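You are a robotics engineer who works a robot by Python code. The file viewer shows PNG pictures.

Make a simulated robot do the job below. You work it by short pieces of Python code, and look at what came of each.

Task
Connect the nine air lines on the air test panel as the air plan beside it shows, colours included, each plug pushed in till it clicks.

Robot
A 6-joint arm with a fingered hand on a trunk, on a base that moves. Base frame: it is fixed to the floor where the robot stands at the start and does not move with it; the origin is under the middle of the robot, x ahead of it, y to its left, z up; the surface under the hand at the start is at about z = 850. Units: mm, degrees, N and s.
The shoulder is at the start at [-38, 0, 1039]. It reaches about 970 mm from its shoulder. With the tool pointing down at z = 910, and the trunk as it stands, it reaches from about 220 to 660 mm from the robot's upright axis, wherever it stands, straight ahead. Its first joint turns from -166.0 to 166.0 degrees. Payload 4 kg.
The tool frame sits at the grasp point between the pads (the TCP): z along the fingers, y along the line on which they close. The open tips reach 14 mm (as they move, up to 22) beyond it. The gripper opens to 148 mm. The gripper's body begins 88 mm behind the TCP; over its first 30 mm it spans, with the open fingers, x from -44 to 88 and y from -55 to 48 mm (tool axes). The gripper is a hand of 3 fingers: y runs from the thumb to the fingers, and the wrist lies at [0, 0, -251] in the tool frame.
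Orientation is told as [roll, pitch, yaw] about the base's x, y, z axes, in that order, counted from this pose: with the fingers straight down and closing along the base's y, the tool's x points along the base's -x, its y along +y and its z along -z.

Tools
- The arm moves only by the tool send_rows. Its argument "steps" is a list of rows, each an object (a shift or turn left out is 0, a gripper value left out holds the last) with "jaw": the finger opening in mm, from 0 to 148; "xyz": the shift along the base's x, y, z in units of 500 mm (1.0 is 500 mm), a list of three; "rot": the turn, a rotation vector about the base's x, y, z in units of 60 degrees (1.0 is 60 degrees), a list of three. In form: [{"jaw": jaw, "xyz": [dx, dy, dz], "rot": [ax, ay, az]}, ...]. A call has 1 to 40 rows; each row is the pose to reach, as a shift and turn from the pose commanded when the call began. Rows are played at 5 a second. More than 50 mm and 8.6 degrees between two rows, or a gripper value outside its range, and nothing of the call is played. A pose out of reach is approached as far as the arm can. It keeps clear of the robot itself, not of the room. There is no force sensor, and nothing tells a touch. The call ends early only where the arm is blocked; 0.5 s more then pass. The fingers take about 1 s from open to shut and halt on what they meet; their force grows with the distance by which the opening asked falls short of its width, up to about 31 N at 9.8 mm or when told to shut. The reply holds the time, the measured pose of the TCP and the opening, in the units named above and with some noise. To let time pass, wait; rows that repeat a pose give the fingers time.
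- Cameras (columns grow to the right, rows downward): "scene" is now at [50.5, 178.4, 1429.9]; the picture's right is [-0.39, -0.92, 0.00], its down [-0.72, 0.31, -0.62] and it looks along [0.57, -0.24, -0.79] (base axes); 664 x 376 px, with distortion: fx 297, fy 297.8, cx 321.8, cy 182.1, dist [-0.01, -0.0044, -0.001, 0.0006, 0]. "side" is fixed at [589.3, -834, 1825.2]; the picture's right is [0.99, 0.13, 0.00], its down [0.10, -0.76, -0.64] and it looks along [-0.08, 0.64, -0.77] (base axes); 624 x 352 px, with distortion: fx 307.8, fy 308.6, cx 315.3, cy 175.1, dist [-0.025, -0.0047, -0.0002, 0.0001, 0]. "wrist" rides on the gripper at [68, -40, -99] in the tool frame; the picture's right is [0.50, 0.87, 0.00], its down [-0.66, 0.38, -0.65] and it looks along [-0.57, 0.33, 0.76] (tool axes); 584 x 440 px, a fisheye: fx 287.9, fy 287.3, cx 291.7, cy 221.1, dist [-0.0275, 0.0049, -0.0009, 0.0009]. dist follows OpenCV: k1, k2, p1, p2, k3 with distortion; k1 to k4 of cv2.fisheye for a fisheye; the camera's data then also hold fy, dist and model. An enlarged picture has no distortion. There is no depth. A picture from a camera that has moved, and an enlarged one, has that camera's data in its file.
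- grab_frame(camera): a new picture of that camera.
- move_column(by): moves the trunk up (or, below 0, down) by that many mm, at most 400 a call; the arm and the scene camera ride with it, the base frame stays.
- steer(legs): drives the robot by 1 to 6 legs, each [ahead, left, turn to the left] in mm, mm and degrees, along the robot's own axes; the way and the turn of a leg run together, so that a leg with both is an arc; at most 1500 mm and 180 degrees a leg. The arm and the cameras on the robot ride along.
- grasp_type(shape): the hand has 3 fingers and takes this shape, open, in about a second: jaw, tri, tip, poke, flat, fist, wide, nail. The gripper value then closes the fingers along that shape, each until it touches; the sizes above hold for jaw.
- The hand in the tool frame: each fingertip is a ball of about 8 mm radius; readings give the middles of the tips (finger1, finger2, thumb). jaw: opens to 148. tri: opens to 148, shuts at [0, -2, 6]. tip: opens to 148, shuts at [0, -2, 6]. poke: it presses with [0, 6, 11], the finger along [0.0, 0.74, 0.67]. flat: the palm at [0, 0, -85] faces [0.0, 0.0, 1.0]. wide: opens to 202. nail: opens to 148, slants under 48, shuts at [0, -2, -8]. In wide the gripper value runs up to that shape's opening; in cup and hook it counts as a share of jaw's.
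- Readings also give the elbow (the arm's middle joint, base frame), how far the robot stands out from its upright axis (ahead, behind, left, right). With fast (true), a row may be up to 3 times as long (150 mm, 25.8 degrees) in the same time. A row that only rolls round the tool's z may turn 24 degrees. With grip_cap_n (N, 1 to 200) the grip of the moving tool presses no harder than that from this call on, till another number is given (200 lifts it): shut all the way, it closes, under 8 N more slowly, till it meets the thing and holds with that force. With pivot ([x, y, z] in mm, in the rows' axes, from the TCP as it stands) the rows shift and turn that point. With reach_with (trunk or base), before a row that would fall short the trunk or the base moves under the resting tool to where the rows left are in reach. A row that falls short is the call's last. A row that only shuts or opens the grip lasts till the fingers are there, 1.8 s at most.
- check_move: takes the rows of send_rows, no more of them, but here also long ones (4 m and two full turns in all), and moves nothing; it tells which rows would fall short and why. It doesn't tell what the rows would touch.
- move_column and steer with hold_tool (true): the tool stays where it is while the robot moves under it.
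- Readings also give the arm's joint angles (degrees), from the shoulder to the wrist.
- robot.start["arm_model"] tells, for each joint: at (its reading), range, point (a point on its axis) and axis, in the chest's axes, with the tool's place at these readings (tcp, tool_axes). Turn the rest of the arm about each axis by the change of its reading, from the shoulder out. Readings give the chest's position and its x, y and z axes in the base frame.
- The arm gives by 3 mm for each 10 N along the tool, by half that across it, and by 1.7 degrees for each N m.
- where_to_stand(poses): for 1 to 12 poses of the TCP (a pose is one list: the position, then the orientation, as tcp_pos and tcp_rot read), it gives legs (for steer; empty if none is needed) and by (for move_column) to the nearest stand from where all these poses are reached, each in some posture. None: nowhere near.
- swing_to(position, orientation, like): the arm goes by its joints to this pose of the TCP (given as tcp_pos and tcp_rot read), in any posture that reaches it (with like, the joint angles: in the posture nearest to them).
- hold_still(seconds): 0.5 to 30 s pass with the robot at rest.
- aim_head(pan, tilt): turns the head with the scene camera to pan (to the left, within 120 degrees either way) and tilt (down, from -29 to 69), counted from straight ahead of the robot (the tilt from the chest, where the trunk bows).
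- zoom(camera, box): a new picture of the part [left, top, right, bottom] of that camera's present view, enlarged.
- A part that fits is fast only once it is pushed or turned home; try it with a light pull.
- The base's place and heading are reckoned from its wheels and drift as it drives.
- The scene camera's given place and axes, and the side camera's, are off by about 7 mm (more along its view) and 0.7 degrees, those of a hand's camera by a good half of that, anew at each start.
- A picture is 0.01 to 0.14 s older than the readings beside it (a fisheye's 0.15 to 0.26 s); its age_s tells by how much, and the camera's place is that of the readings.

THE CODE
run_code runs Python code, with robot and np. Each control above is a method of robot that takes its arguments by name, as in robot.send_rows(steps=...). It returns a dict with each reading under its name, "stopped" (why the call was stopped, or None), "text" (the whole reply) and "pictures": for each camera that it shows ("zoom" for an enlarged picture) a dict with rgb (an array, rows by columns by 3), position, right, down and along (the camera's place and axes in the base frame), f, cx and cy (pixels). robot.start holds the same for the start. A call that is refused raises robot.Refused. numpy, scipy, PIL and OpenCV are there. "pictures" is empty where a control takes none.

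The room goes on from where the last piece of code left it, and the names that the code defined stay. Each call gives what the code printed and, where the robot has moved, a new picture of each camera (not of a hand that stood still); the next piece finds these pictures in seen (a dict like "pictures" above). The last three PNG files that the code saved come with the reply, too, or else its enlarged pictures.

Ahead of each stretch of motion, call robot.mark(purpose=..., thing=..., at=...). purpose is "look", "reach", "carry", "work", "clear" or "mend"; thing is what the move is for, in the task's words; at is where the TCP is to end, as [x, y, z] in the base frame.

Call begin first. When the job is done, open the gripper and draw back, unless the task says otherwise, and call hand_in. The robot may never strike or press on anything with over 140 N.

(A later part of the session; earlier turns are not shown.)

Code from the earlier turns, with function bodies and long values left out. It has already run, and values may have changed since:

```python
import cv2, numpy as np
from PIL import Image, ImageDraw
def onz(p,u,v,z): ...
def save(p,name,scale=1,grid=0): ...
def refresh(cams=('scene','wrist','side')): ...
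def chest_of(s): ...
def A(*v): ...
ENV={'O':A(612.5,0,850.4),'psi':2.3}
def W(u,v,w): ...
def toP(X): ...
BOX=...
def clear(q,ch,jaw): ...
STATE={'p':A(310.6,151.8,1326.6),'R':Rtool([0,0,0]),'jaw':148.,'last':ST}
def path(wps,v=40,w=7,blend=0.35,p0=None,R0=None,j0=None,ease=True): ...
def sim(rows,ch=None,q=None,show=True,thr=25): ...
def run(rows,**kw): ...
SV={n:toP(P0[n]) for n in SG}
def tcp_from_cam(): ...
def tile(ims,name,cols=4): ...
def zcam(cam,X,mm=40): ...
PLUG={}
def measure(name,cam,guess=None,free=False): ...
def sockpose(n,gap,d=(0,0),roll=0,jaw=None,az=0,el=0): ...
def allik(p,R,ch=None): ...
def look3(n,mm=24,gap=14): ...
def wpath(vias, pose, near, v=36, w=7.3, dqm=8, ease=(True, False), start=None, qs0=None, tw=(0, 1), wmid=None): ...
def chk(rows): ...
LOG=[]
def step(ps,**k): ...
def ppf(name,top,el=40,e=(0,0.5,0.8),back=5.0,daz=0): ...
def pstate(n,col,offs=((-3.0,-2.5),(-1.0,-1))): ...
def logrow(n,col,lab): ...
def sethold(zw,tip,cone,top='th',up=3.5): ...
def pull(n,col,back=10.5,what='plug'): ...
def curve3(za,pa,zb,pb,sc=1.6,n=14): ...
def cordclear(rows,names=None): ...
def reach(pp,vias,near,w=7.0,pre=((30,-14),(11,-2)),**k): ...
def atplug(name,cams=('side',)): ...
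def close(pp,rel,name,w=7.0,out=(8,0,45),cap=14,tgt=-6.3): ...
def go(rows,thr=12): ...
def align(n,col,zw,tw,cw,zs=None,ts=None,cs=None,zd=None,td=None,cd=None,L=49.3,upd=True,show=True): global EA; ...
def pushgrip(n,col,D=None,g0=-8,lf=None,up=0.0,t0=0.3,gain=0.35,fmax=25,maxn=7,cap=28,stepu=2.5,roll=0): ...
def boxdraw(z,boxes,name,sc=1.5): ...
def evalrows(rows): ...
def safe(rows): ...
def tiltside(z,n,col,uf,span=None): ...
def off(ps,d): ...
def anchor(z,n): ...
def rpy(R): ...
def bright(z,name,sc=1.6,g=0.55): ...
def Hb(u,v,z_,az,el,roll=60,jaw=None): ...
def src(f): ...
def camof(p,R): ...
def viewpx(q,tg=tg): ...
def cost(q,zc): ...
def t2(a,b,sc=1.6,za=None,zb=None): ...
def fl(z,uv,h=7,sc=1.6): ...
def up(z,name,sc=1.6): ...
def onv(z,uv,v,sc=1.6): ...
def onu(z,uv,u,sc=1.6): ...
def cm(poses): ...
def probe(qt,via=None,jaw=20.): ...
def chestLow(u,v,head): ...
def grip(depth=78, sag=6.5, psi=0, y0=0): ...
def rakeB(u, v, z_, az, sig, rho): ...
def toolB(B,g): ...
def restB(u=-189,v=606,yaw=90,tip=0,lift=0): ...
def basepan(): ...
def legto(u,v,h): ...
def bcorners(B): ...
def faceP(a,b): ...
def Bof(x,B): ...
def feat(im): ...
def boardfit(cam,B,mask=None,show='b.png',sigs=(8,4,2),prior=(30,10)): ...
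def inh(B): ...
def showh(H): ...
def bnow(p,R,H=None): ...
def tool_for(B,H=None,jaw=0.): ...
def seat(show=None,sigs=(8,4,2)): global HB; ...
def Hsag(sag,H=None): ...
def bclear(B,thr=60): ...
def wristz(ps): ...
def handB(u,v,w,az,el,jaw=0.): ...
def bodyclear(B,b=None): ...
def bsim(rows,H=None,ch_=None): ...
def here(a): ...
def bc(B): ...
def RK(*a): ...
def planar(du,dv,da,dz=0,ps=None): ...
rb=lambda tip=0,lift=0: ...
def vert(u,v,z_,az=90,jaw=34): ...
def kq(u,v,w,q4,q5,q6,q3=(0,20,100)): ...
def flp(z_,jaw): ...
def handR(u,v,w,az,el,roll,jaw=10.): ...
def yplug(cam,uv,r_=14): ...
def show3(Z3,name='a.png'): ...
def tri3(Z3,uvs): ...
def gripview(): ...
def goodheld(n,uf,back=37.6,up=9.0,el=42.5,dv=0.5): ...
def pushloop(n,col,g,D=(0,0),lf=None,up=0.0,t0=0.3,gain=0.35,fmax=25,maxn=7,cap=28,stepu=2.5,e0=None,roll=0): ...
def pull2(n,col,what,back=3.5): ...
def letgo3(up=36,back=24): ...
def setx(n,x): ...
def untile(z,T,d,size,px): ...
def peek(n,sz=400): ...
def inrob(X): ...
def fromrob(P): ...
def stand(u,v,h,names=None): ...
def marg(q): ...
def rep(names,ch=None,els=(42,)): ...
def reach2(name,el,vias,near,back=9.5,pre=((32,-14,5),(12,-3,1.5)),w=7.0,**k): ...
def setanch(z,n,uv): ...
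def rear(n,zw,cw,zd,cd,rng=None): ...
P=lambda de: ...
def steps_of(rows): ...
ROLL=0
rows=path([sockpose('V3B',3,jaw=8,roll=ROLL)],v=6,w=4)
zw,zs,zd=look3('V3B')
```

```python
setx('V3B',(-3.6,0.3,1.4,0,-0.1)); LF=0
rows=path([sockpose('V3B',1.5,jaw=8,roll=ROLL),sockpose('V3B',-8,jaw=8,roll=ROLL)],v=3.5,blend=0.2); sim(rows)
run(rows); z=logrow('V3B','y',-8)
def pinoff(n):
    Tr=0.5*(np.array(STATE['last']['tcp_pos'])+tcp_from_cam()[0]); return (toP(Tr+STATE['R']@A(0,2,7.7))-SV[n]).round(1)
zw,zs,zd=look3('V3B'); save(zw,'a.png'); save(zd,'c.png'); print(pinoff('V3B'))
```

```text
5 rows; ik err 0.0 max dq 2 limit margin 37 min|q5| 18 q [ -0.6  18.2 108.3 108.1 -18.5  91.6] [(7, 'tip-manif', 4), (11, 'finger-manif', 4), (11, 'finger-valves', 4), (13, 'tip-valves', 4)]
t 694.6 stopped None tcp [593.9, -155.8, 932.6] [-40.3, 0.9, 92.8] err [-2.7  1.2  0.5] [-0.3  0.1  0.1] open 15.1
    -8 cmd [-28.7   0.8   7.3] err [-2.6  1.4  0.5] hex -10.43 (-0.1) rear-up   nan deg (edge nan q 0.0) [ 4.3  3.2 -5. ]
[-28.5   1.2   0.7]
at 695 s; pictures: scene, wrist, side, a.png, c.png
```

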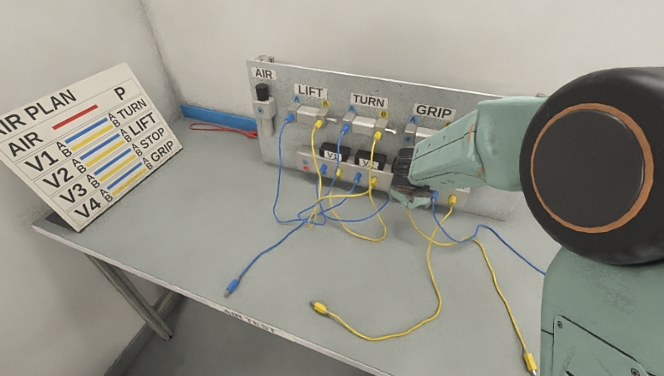

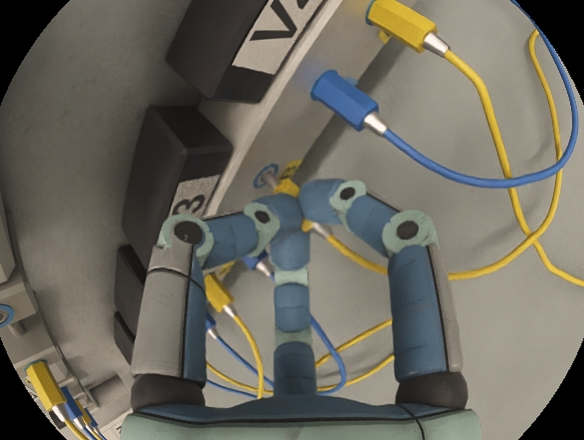

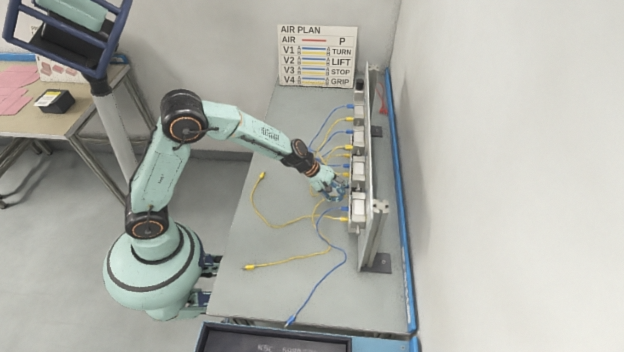

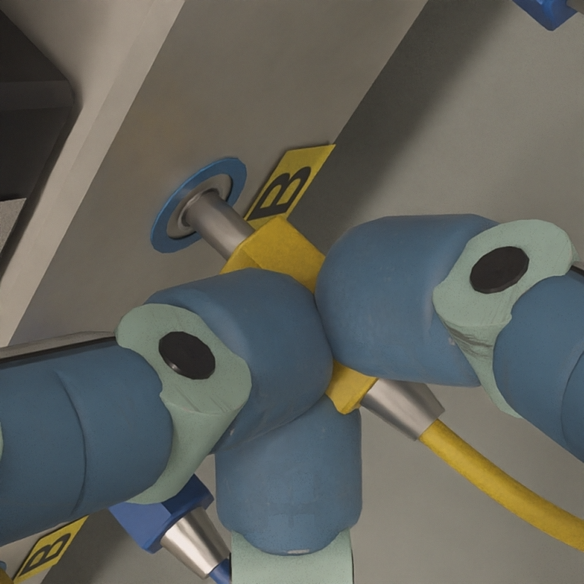

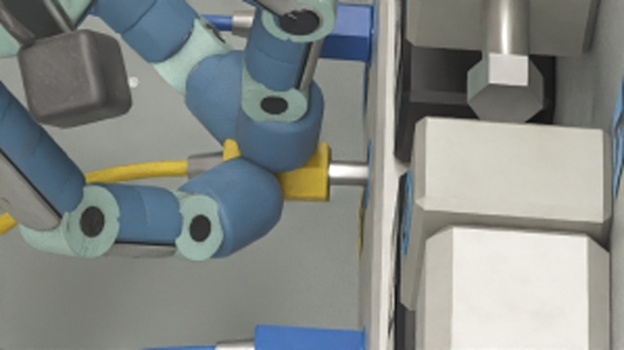

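```python
ok=pushloop('V3B','y',-8,D=(-0.7,2.4),roll=ROLL,e0=-0.8,maxn=6); print(ok); save(dict(rgb=LOG[-1][5]),'a.png')
```

```text
-10.5 cmd [-26.2   0.1   9.7] err [-1.3  0.7  2. ] hex  -7.23 ( 0.1) rear-up   nan deg (edge nan q 0.0) [ 4.3  3.2 -2.3]
 -13.0 cmd [-23.7   0.1   9.7] err [-3.5  0.4  0.7] hex  -6.92 (-0.1) rear-up   nan deg (edge nan q 0.0) [ 4.3  3.2 -0.6]
 -15.5 cmd [-21.2   0.1   9.7] err [-4.7  0.6  1.6] hex  -6.30 ( 0.1) rear-up   nan deg (edge nan q 0.0) [ 4.3  4.  -0.4]
 -18.0 cmd [-18.7   0.1   9.7] err [-6.  -0.7  2. ] hex  -5.33 (-0.1) rear-up   nan deg (edge nan q 0.0) [ 4.3  4.  -0.4]
 -18.0 cmd [-18.7   0.1   9.7] err [-6.  -0.8  2. ] hex  -5.29 (-0.0) rear-up   nan deg (edge nan q 0.0) [ 4.3  4.  -0.4]
 -18.0 cmd [-18.7   0.1   9.7] err [-6.  -0.8  2. ] hex  -5.29 ( 0.0) rear-up   nan deg (edge nan q 0.0) [ 4.3  4.  -0.4]
False
at 698 s; pictures: scene, wrist, side, a.png
```

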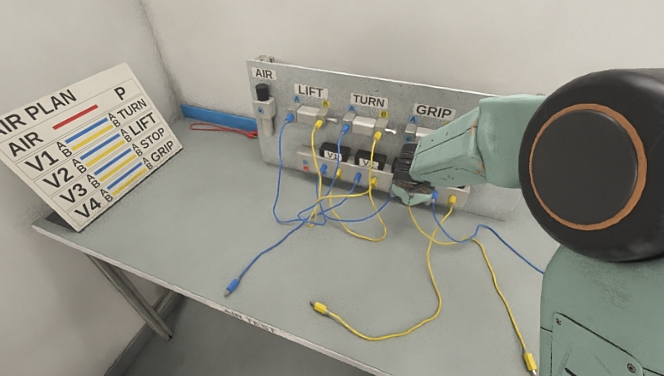

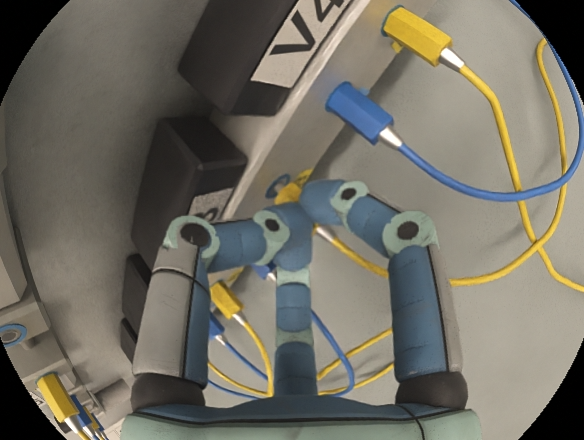

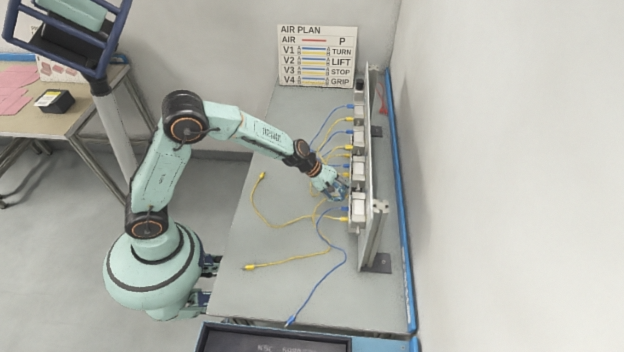

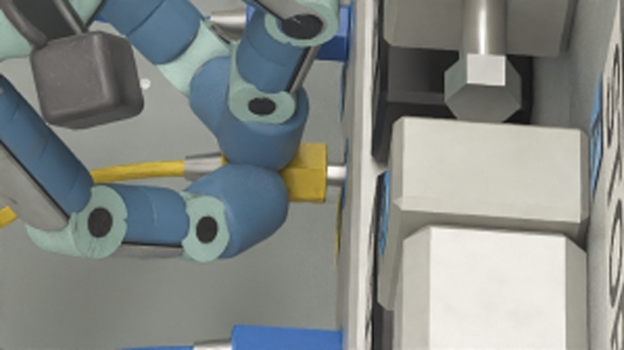

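```python
step(sockpose('V3B',-20.5,(0.4,2.2),jaw=2,roll=ROLL),grip_cap_n=28); z=logrow('V3B','y',-20.5)
if -5.0<LOG[-1][3]<-1.5:
    step(sockpose('V3B',-22.7,(0.4,2.2),jaw=2,roll=ROLL),grip_cap_n=28); z=logrow('V3B','y',-22.7)
save(z,'a.png')
```

```text
-20.5 cmd [-16.2   1.2   9.5] err [-8.  -1.3  2.1] hex  -5.20 (-0.0) rear-up   nan deg (edge nan q 0.0) [ 4.3  4.  -0.4]
at 698 s; pictures: scene, wrist, side, a.png
```

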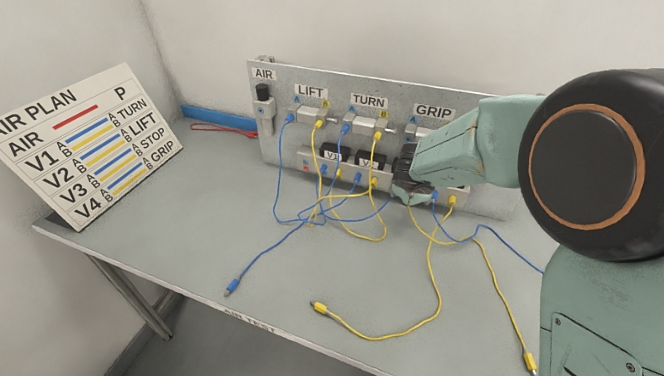

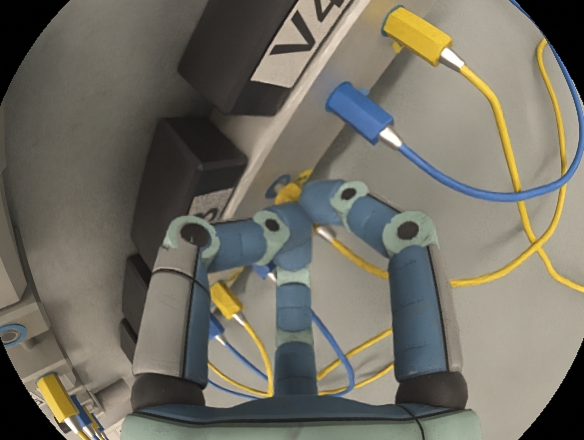

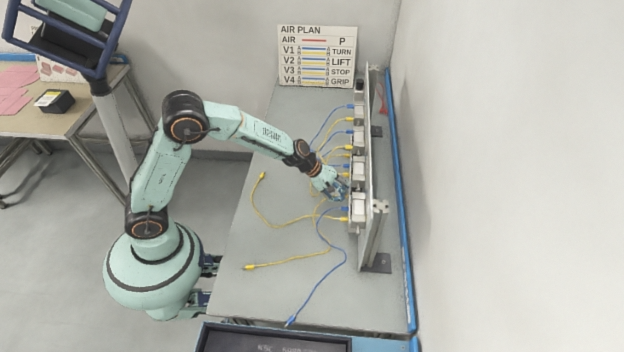

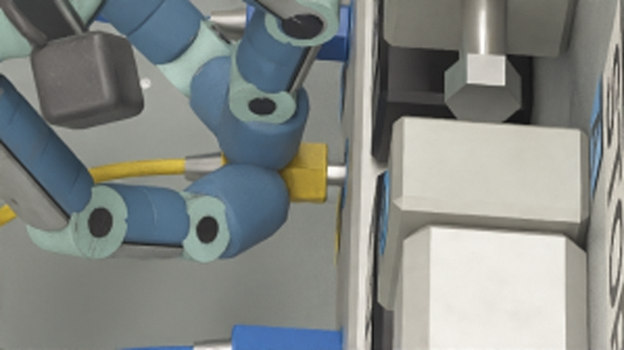

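```python
step(sockpose('V3B',-12.5,(1.6,2.2),jaw=2,roll=ROLL),grip_cap_n=28); z=logrow('V3B','y',-12.5); print(pinoff('V3B')); im1=Image.fromarray(z['rgb']).crop((150,100,400,240)).resize((750,420),Image.LANCZOS); im1.save('a.png')
zw=zcam('wrist',W(*(SV['V3B']-A(22,0,0))),38); save(zw,'b.png')
```

```text
-12.5 cmd [-24.2   2.4   9.5] err [ 0.3 -1.4  0.8] hex  -5.26 ( 0.0) rear-up  -2.2 deg (edge -5.2 q 1.0) [ 3.3  2.7 -1.7]
[-24.7   0.6   2. ]
at 699 s; pictures: scene, wrist, side, a.png, b.png
```

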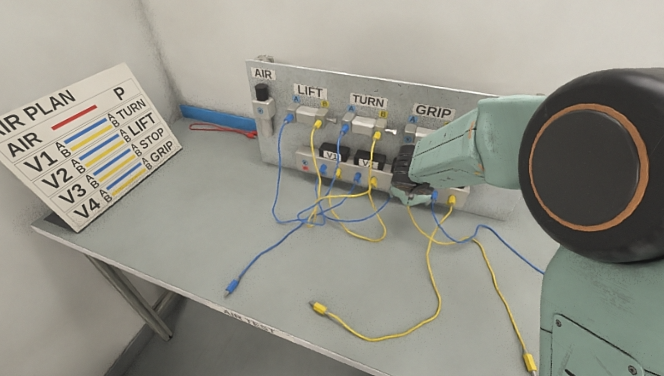

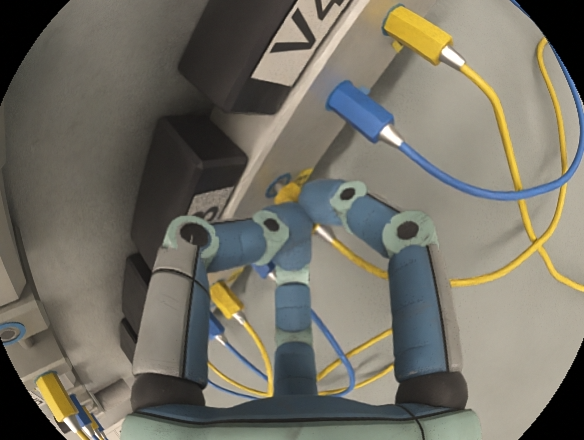

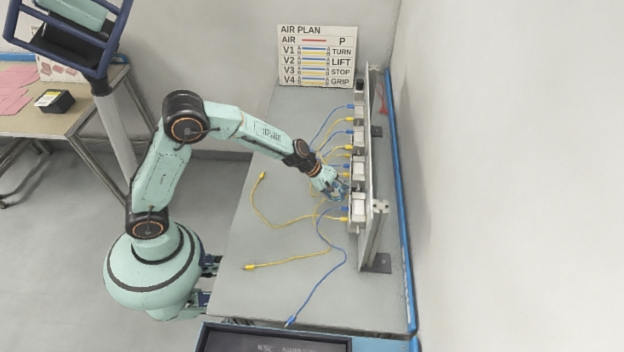

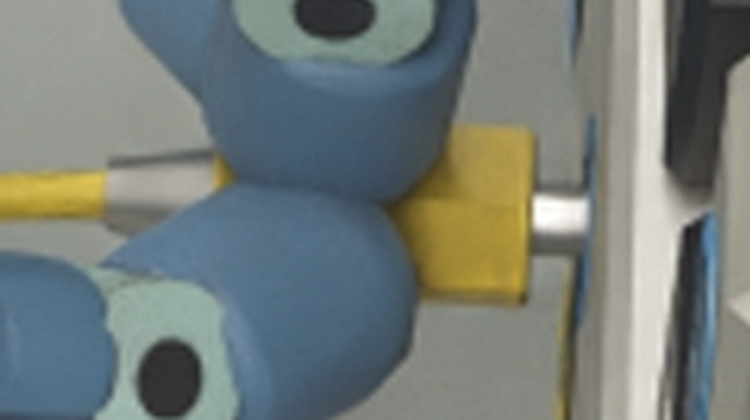

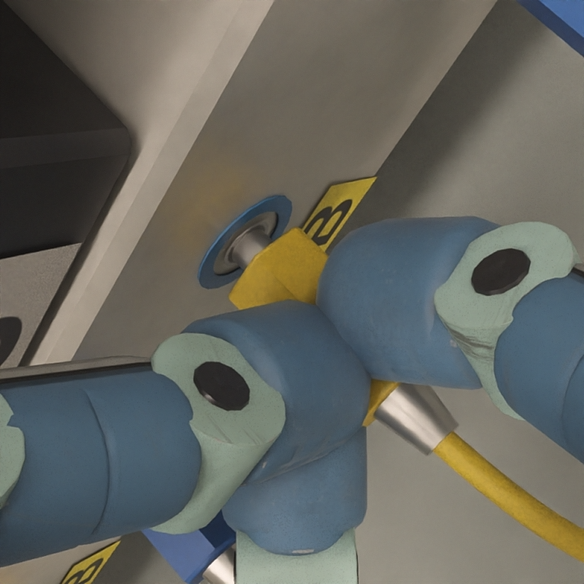

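```python
for g in (-16.5,-19.5):
    step(sockpose('V3B',g,(1.9,2.2),jaw=2,roll=ROLL),grip_cap_n=28); z=logrow('V3B','y',g)
if -5.0<LOG[-1][3]<-1.5:
    step(sockpose('V3B',-22.2,(1.6,2.2),jaw=2,roll=ROLL),grip_cap_n=28); z=logrow('V3B','y',-22.2)
Image.fromarray(z['rgb']).crop((150,100,400,240)).resize((750,420),Image.LANCZOS).save('a.png')
```

```text
-16.5 cmd [-20.2   2.7   9.5] err [-3.5 -1.6  0.8] hex  -5.26 ( 0.0) rear-up  -3.0 deg (edge -5.1 q 1.0) [3.3 2.7 0.4]
 -19.5 cmd [-17.2   2.7   9.5] err [-6.8 -2.2  0.9] hex  -5.18 ( 0.1) rear-up  -0.9 deg (edge -5.2 q 1.0) [4.  4.2 0.4]
at 700 s; pictures: scene, wrist, side, a.png
```

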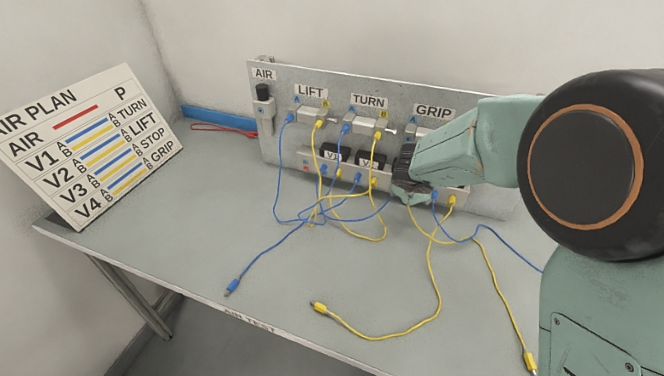

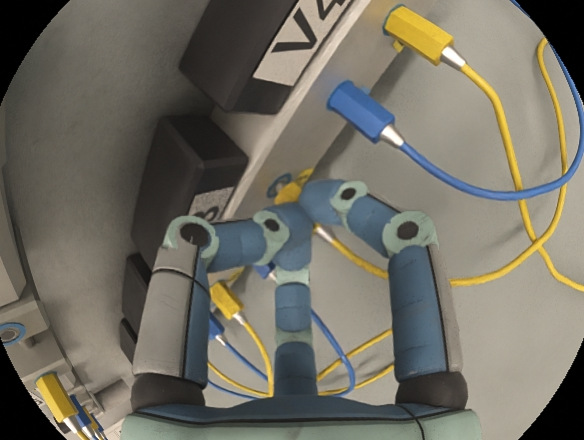

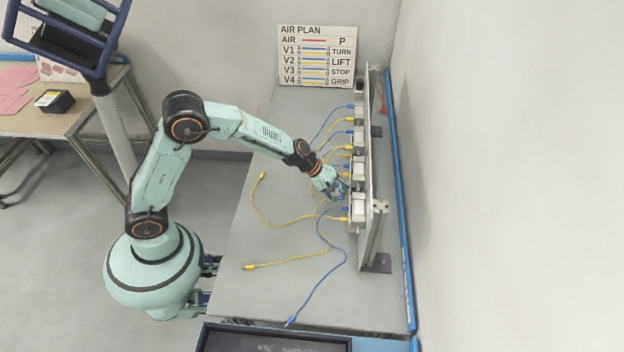

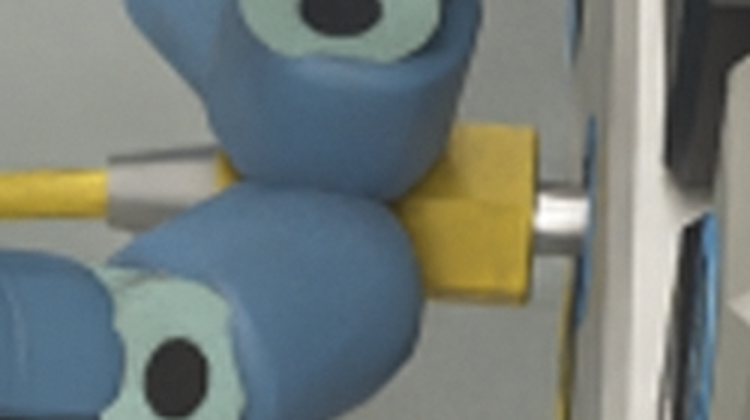

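```python
step(sockpose('V3B',-19.0,(-1.2,4.4),jaw=2,roll=ROLL),grip_cap_n=28); z=logrow('V3B','y',-19)
Image.fromarray(z['rgb']).crop((150,100,400,240)).resize((750,420),Image.LANCZOS).save('a.png')
```

```text
-19 cmd [-17.7  -0.4  11.7] err [-3.4  1.4  0.2] hex  -2.79 ( 0.1) rear-up   nan deg (edge nan q 0.0) [4.  4.2 0.4]
at 700 s; pictures: scene, wrist, side, a.png
```

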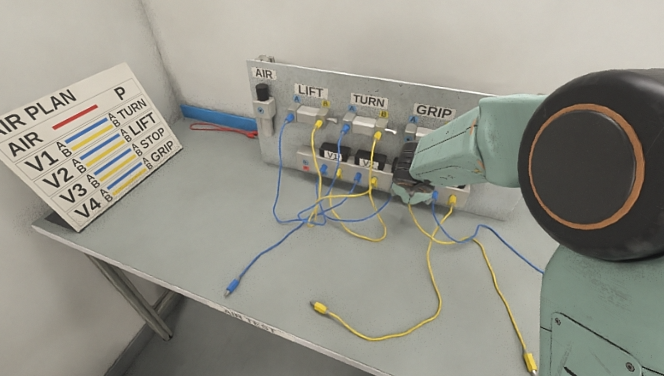

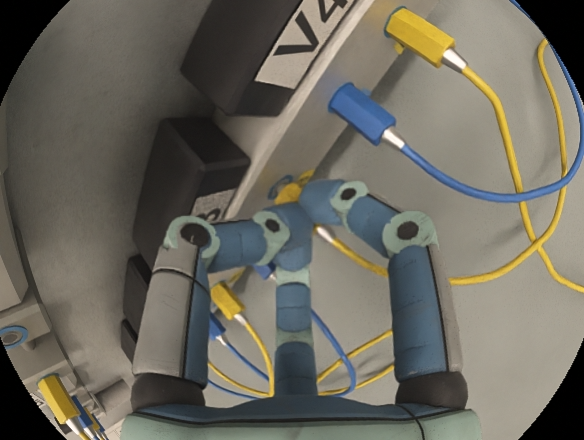

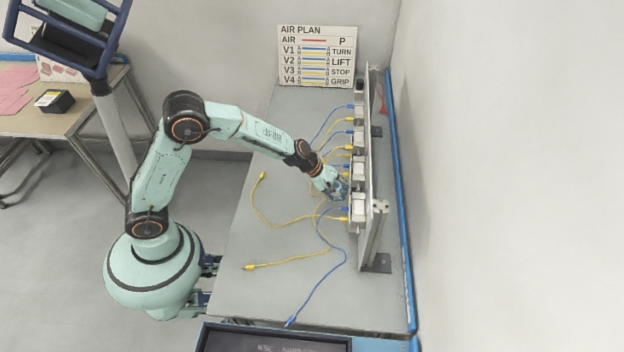

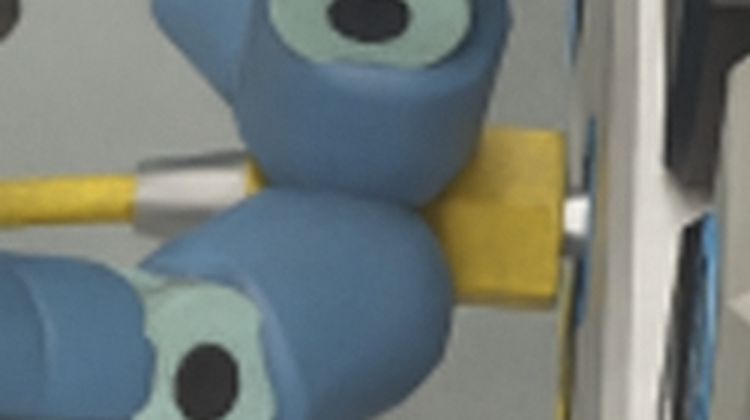

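```python
step(sockpose('V3B',-22.5,(-0.4,4.5),jaw=2,roll=ROLL),grip_cap_n=28); z=logrow('V3B','y',-22.5)
Image.fromarray(z['rgb']).crop((150,100,400,240)).resize((750,420),Image.LANCZOS).save('a.png')
```

```text
-22.5 cmd [-14.2   0.4  11.8] err [-4.5 -0.3  0.2] hex  -0.95 (-0.0) rear-up   nan deg (edge nan q 0.0) [4.  4.2 0.4]
at 701 s; pictures: scene, wrist, side, a.png
```

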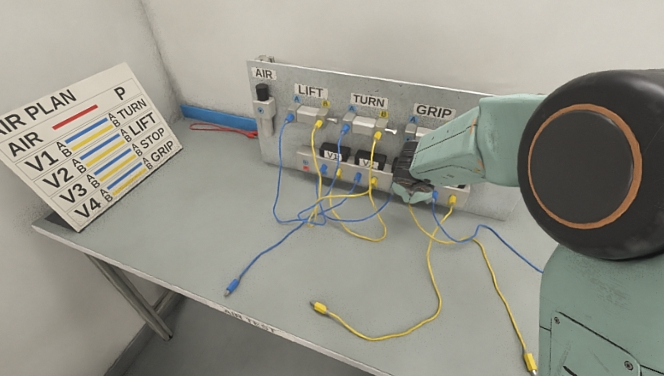

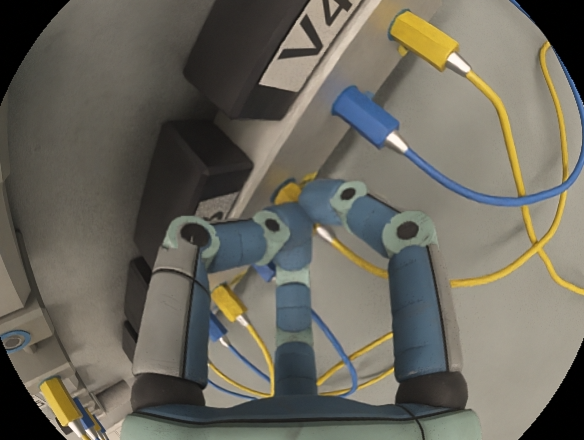

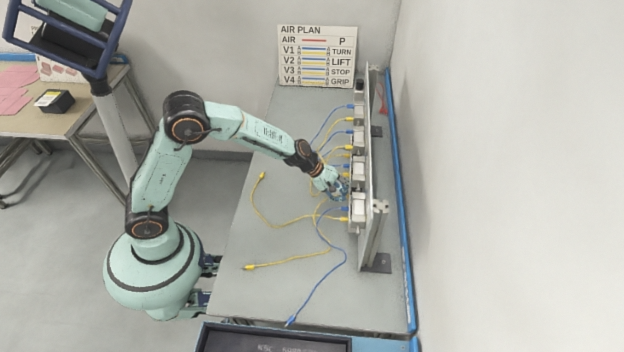

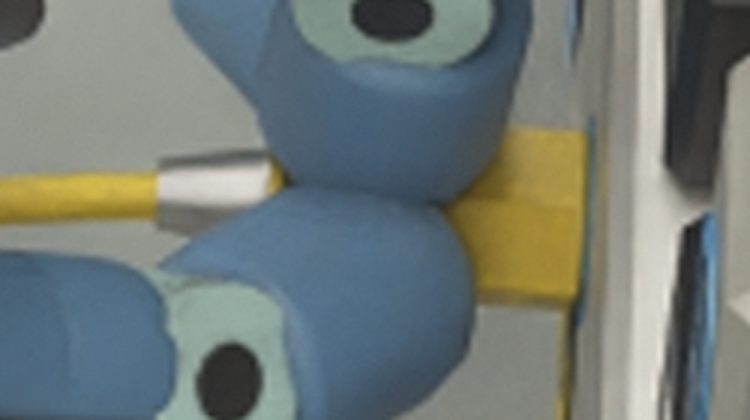

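```python
z=pull2('V3B','y','the yellow plug in V3 B'); save(z,'a.png'); refresh()
PLUG['B4b']=(-160,-590,-135)
ims=[measure('B4b','side'),measure('Y3b','side'),measure('Y3b','scene'),measure('Y4b','side'),measure('Y4b','scene'),measure('B1b','scene')]; tile(ims,'m.png',3)
z3=zcam('side',W(-170,-400,20),290); save(z3,'c.png')
```

```text
t 701.6 stopped None tcp [603.9, -158.3, 935.5] [-40.7, 0.7, 92.7] err [ 0.8 -1.1  0.7] [-0.1 -0.3 -0. ] open 14.1
  pull cmd [-22.2   0.3  10. ] err [ 0.7 -1.2  0.7] hex  -0.79 (-0.1) rear-up   1.2 deg (edge -5.3 q 1.0) [ 2.1  2.8 -1.9]
B4b side [-157.  -588.2 -126.4] fit 0.83
Y3b side [-314.8 -437.3 -165.3] fit 0.89
Y3b scene [-315.2 -436.9 -165.1] fit 0.91
Y4b side [-354.5  -49.3   71.9] fit 0.79
Y4b scene [-354.2  -49.6   80.8] fit 0.84
B1b scene [-376.3  145.8  175. ] fit 0.90
at 702 s; pictures: scene, wrist, side, a.png, m.png, c.png
```

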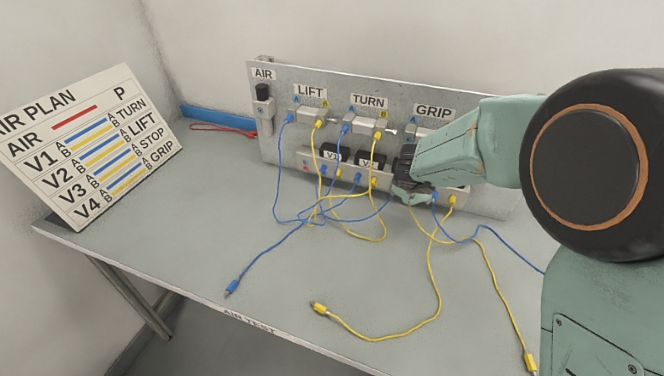

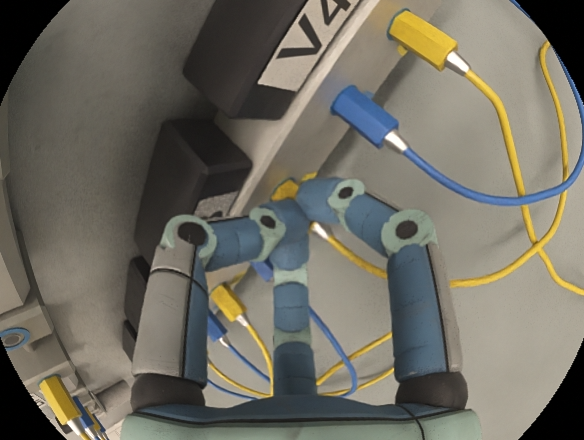

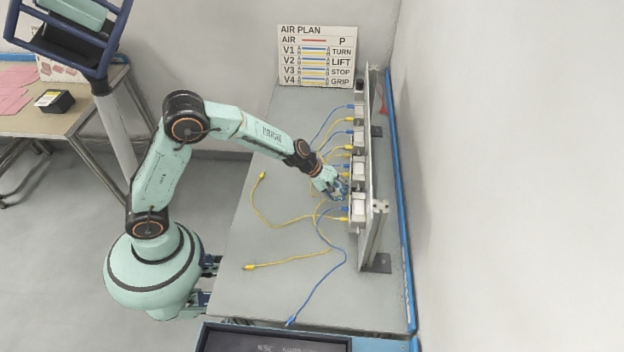

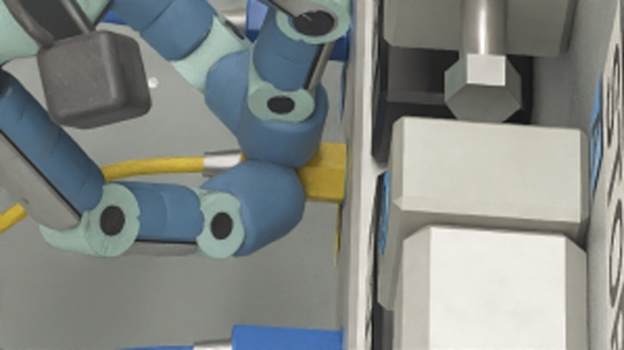

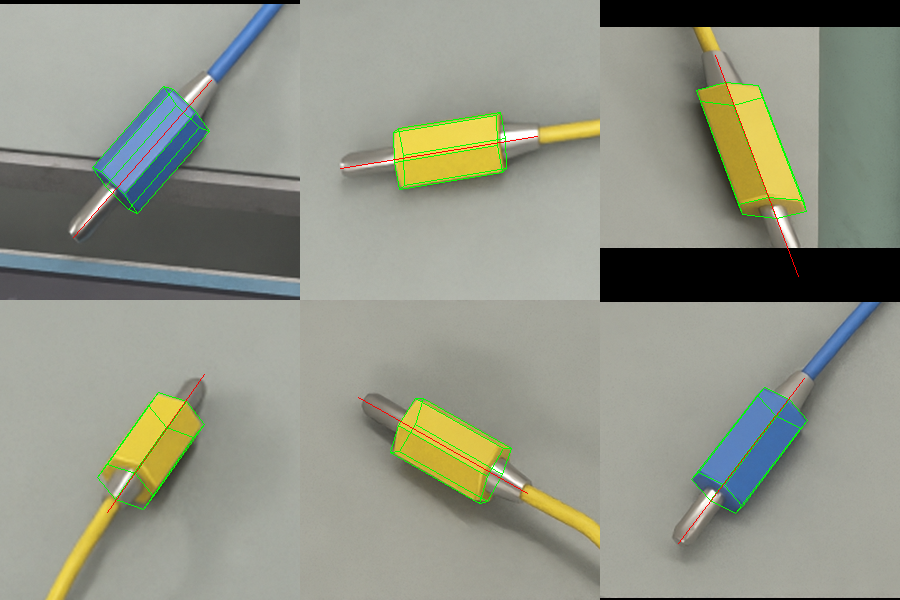

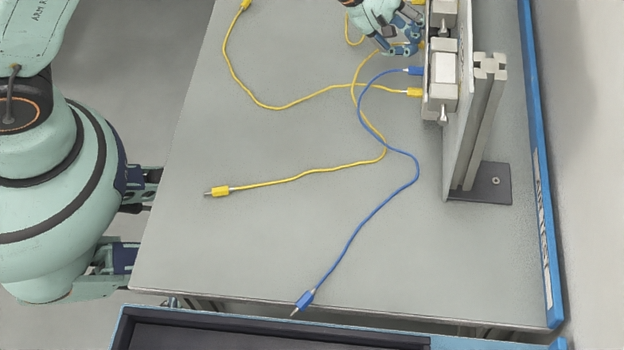

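```python
zb=zcam('side',W(-160,-600,7),70); z0=ENV['O'][2]; save(zb,'a.png')
ch=chest_of(STATE['last'])
for el in (42,45,48):
    for daz in (0,-6,-12):
        ps=ppf('B4b','th',el,back=9.5,daz=daz)(7); s=allik(*ps[:2]); q=min(s,key=lambda q:abs(q[3])); c=clear(q,ch,28)
        print(el,daz,q.round(),sorted([(round(d),k[0]+'-'+k[1]) for k,d in c.items() if d<35 and k[1]!='table'])[:5])
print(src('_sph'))
```

```text
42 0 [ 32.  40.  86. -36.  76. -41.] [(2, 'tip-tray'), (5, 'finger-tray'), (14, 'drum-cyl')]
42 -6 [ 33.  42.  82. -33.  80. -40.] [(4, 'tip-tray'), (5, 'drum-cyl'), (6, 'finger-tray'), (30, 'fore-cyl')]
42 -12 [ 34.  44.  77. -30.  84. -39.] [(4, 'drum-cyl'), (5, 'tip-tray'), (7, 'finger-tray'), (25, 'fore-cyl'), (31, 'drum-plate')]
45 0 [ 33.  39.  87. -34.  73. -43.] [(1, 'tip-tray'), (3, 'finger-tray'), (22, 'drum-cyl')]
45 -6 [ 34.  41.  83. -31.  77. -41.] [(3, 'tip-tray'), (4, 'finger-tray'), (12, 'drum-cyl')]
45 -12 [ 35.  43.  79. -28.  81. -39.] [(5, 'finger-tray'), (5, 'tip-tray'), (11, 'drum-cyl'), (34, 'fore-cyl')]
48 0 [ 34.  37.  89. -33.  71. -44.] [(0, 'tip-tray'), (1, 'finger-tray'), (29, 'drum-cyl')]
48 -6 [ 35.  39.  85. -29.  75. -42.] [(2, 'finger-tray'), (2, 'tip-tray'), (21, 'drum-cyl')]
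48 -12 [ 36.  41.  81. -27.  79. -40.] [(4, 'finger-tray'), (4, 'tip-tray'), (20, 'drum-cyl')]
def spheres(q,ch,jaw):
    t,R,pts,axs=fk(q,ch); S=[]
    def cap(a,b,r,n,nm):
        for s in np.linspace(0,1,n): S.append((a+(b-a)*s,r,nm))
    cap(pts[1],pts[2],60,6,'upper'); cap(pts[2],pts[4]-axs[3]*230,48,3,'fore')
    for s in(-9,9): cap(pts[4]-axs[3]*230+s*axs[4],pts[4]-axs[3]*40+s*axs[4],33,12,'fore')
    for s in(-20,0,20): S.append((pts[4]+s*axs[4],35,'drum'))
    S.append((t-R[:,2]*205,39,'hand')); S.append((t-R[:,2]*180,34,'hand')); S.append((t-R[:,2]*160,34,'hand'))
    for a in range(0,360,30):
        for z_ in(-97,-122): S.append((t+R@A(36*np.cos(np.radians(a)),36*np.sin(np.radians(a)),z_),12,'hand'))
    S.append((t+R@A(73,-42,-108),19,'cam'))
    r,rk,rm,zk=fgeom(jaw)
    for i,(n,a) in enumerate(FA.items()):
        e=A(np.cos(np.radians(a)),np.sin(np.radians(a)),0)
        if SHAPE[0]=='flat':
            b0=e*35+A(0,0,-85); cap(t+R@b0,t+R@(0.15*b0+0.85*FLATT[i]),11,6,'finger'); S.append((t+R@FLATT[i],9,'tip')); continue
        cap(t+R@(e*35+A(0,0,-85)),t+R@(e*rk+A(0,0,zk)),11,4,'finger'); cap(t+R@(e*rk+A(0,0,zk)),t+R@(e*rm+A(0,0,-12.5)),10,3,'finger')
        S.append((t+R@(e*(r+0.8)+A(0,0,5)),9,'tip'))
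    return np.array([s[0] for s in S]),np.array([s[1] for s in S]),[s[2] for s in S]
at 702 s; pictures: a.png
```

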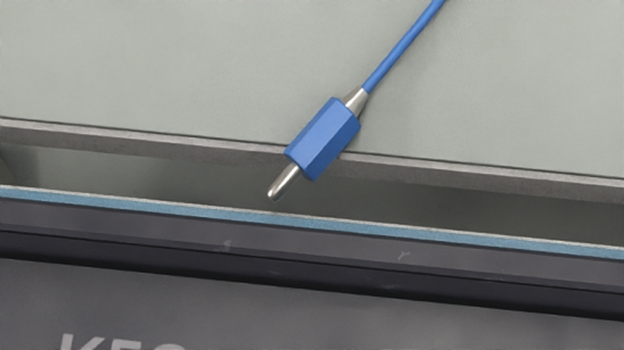

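```python
for nm,px,hs in [('edge',(312,152),(0,)),('edge low',(312,168),(0,-10,-20,-30)),('nb edge',(312,213),(0,-20,20)),('rim out',(312,226),(30,50,70)),('rim in',(312,255),(30,50,70))]:
    print(nm,[toP(onz(zb,*px,z0+h)).round(1) for h in hs])
BOX['tray']=([-410,-1200,-30],[30,-622,60]); BOX['nb']=([-420,-1500,-30],[205,-610,0])
r1=letgo3(up=34,back=26)
P=lambda de:ppf('B4b','th',45+de,back=9.5); pp=P(0)
r2,qs=wpath([(-120,-230,150),(-170,-420,140)],P(4)(39,fwd=-12),(-34,73,-43),start=r1[-1],ease=(False,False),w=8,dqm=9)
rows=r1+r2; rows+=path([P(1)(19,fwd=-3),pp(7)+(7,)],v=15,p0=rows[-1][0],R0=rows[-1][1],j0=rows[-1][2],ease=False); chk(rows); cordclear(rows); print(qs[::3].round()); sim(rows[5:],q=qs[0],thr=40)
for p,R_,j in rows[::2]: print(toP(p).round(),end=' ')
```

```text
edge [array([-160.8, -591.4,    0. ])]
edge low [array([-160. , -596.8,    0. ]), array([-161.1, -594.4,  -10. ]), array([-162.2, -591.9,  -20. ]), array([-163.3, -589.5,  -30. ])]
nb edge [array([-157.8, -611.8,    0. ]), array([-159.9, -607.3,  -20. ]), array([-155.7, -616.4,   20. ])]
rim out [array([-154. , -622.8,   30. ]), array([-151.9, -627.3,   50. ]), array([-149.8, -631.7,   70. ])]
rim in [array([-152.7, -632. ,   30. ]), array([-150.6, -636.3,   50. ]), array([-148.5, -640.5,   70. ])]
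41 rows; ik err 0.0 max dq 6 limit margin 14 min|q5| 0 q [ 32.7  38.6  87.4 -34.4  73.1 -42.7] [(-3, 'tip-manif', 0), (-2, 'tip-table', 40), (1, 'finger-valves', 0), (2, 'tip-valves', 0), (4, 'finger-table', 40), (8, 'finger-manif', 0), (10, 'tip-nb', 40), (13, 'tip-tray', 40)]
every row is in reach
cords {'B2': (133, 'hand', 1), 'B3': (96, 'finger', 1), 'Y2': (203, 'finger', 4), 'Y1': (60, 'hand', 0)}
[[ -1.  10. 114. 113. -18.  79.]
 [  3.   1. 124.  99.  -9.  67.]
 [ 10.  -4. 130.  84.   0.  54.]
 [ 19.  -7. 133.  69.  10.  41.]
 [ 28.  -8. 132.  53.  20.  27.]
 [ 36.  -6. 127.  38.  30.  14.]
 [ 40.  -2. 121.  24.  39.   1.]
 [ 40.   4. 113.  10.  47. -10.]
 [ 39.  12. 105.  -2.  56. -21.]
 [ 37.  21.  97. -15.  63. -32.]
 [ 34.  31.  90. -27.  71. -43.]]
36 rows; ik err 0.0 max dq 6 limit margin 14 min|q5| 0 q [ 32.7  38.6  87.4 -34.4  73.1 -42.7] [(-2, 'tip-table', 35), (4, 'finger-table', 35), (10, 'tip-nb', 35), (13, 'tip-tray', 35), (15, 'finger-tray', 35), (19, 'finger-nb', 35), (21, 'drum-cyl', 31), (36, 'tip-valves', 0)]
[ -21. -169.   83.] [ -34. -169.   96.] [ -48. -169.  117.] [ -73. -184.  130.] [ -96. -201.  142.] [-115. -222.  149.] [-128. -247.  150.] [-140. -278.  149.] [-150. -312.  148.] [-159. -347.  146.] [-166. -380.  144.] [-169. -410.  141.] [-171. -437.  137.] [-170. -462.  129.] [-168. -486.  117.] [-165. -509.  103.] [-160. -532.   86.] [-154. -553.   69.] [-147. -575.   50.] [-152. -582.   29.] [-154. -584.   18.]
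at 702 s; pictures: scene, wrist, side
```

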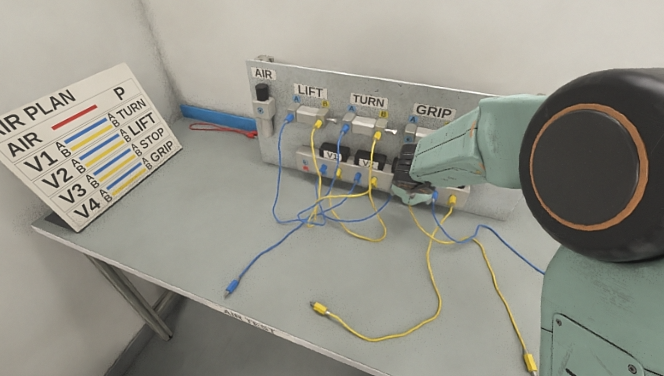

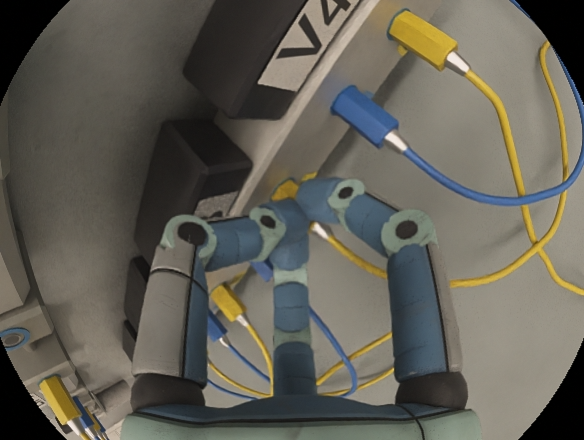

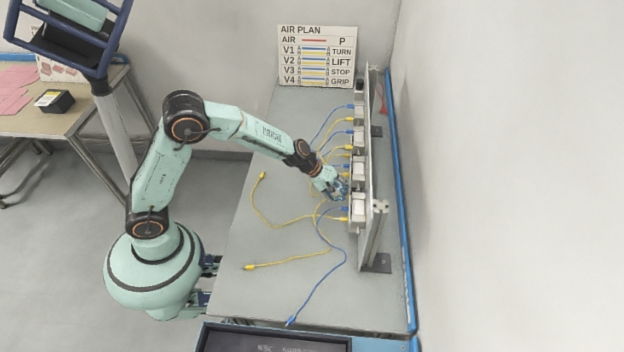

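```python
r2,qs=wpath([(-120,-240,150),(-170,-430,135)],P(4)(39,fwd=-12),(146,-73,137),start=r1[-1],ease=(False,False),w=7.5,dqm=8)
rows=r1+r2; rows+=path([P(1)(19,fwd=-3),pp(7)+(7,)],v=15,p0=rows[-1][0],R0=rows[-1][1],j0=rows[-1][2],ease=False); chk(rows); cordclear(rows); print(qs[::3].round()); sim(rows[5:],q=qs[0],thr=40)
for p,R_,j in rows[::2]: print(toP(p).round(),end=' ')
```

```text
27 rows; ik err 0.0 max dq 6 limit margin 15 min|q5| 18 q [ 32.7  38.6  87.4 145.6 -73.1 137.3] [(-3, 'tip-manif', 0), (-2, 'tip-table', 26), (1, 'finger-valves', 0), (2, 'tip-valves', 0), (4, 'finger-table', 26), (8, 'finger-manif', 0), (10, 'tip-nb', 26), (13, 'tip-tray', 26)]
every row is in reach
cords {'B2': (133, 'hand', 1), 'B3': (96, 'finger', 1), 'Y2': (203, 'finger', 4), 'Y1': (60, 'hand', 0)}
[[ -2.   8. 114. 119. -24.  86.]
 [ -1.   0. 121. 126. -35.  97.]
 [  4.  -0. 121. 131. -44. 105.]
 [ 12.   3. 118. 136. -52. 113.]
 [ 20.  11. 111. 141. -60. 120.]
 [ 28.  24.  98. 146. -68. 128.]]
22 rows; ik err 0.0 max dq 6 limit margin 15 min|q5| 24 q [ 32.7  38.6  87.4 145.6 -73.1 137.3] [(-2, 'tip-table', 21), (4, 'finger-table', 21), (10, 'tip-nb', 21), (13, 'tip-tray', 21), (15, 'finger-tray', 21), (19, 'finger-nb', 21), (21, 'drum-cyl', 17)]
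[ -21. -169.   83.] [ -34. -169.   96.] [ -48. -169.  117.] [ -98. -209.  143.] [-128. -258.  150.] [-146. -310.  147.] [-160. -361.  143.] [-168. -408.  138.] [-171. -451.  130.] [-168. -492.  112.] [-160. -533.   84.] [-147. -575.   50.] [-152. -582.   29.] [-154. -584.   18.]
at 702 s; pictures: scene, wrist, side
```

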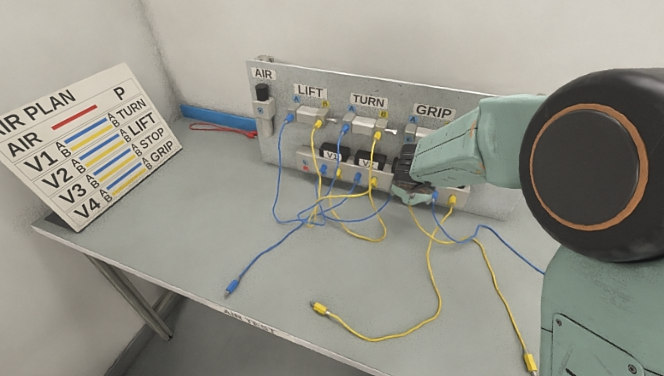

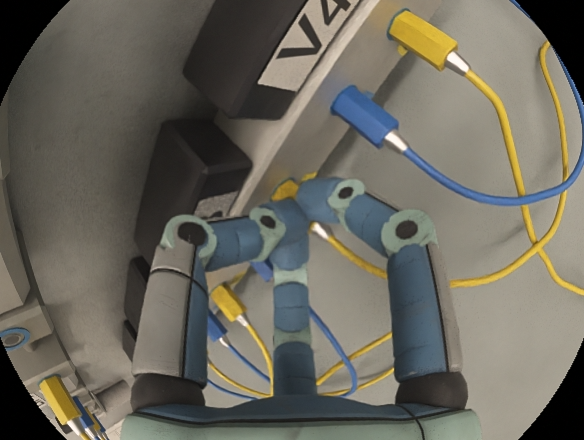

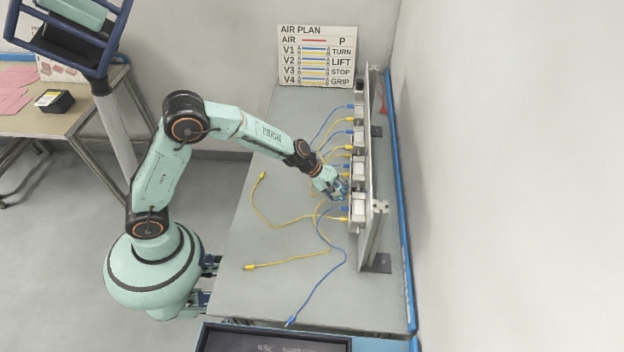

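```python
robot.mark(purpose='clear',thing='yellow plug in V3 B',at=r1[-1][0].tolist()); run(r1,grip_cap_n=8)
rows=rows[len(r1):]
robot.mark(purpose='reach',thing='blue air line plug for GRIP A',at=rows[-1][0].tolist())
run(rows,grip_cap_n=8); rel=atplug('B4b'); z=zcam('wrist',W(PLUG['B4b'][0],PLUG['B4b'][1],7),38); save(z,'a.png'); zd=zcam('side',W(PLUG['B4b'][0],PLUG['B4b'][1],7),60); save(zd,'b.png'); print(pstate('V3B','y')[:2])
```

```text
t 703.1 stopped None tcp [577.5, -157.7, 968.4] [-40.6, 0.7, 92.7] err [ 0.4  0.9 -0.4] [-0.1 -0.2 -0. ] open 26.1
t 707.8 stopped None tcp [494.4, -578.3, 870.6] [-45.0, 0.0, -33.1] err [-1.1  0.6  0.6] [ 0.  -0.   0.1] open 27.1
B4b wrist [-157.5 -587.  -125.8] fit 0.53
tips mid [-9.  -0.7  6.5] wrist fit [-0.8 -1.1] -> tips rel. plug [-8.2  0.4] daz 0.6
(np.float64(-0.9098673926908482), np.float64(-0.028206888373104477))
at 708 s; pictures: scene, wrist, side, m.png, a.png, b.png
```

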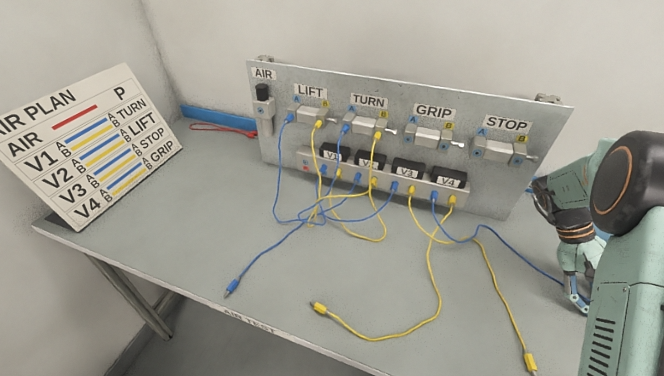

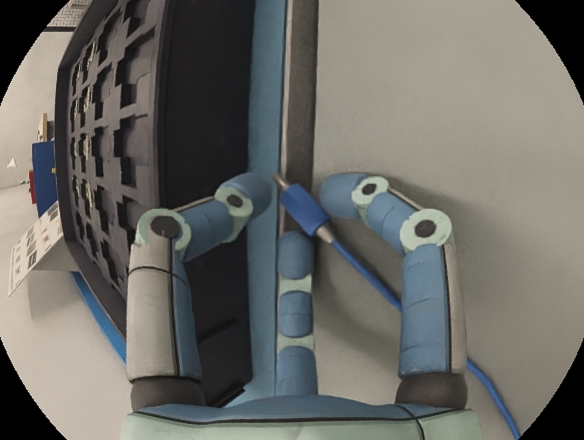

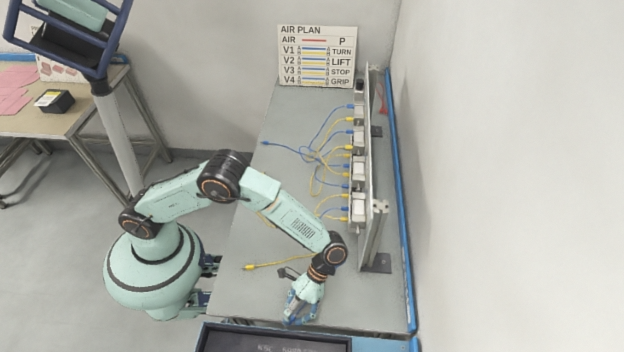

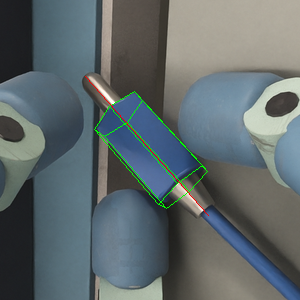

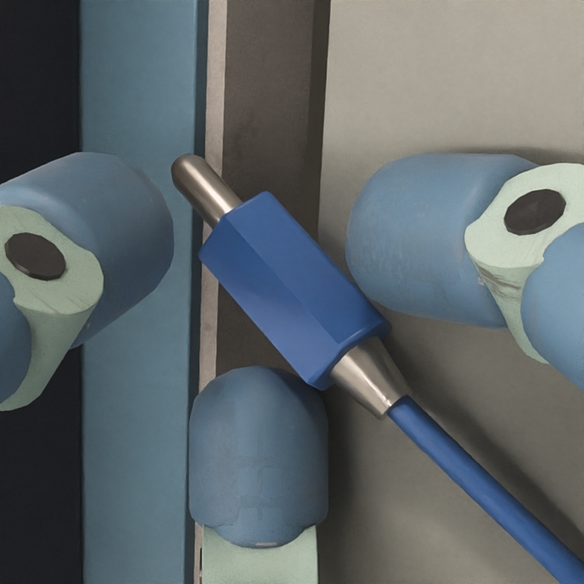

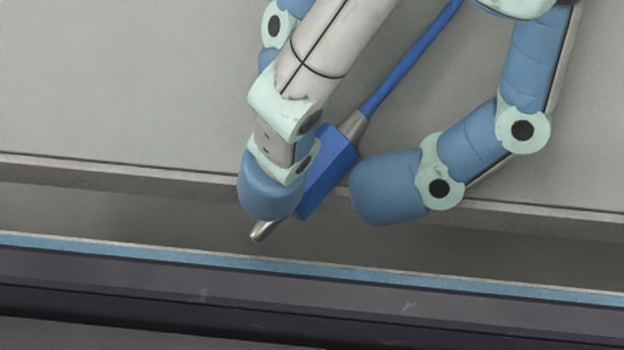

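```python
robot.mark(purpose='carry',thing='blue air line plug to GRIP A',at=sockpose('GA',10)[0].tolist())
close(pp,rel,'B4b',w=5.6,out=(4,-12,48),tgt=-8.6); zw=gripview()
```

```text
t 718.7 stopped None tcp [495.7, -575.1, 867.1] [-44.9, 0.0, -33.1] err [-1.   1.3  0.8] [ 0.1 -0.1  0.1] open 17.0
[[11.8, 4.1, 2.1], [-9.1, 2.9, 3.0], [0.0, -9.3, 3.1]]
t 720.4 stopped None tcp [484.1, -571.6, 915.2] [-44.9, 0.1, -33.1] err [-0.3  1.6  0.9] [0.1 0.  0.1] open 17.0
[[11.5, 3.3, 3.2], [-11.4, 1.9, 2.9], [-0.2, -7.5, 0.6]]
at 721 s; pictures: scene, wrist, side, a.png, b.png
```

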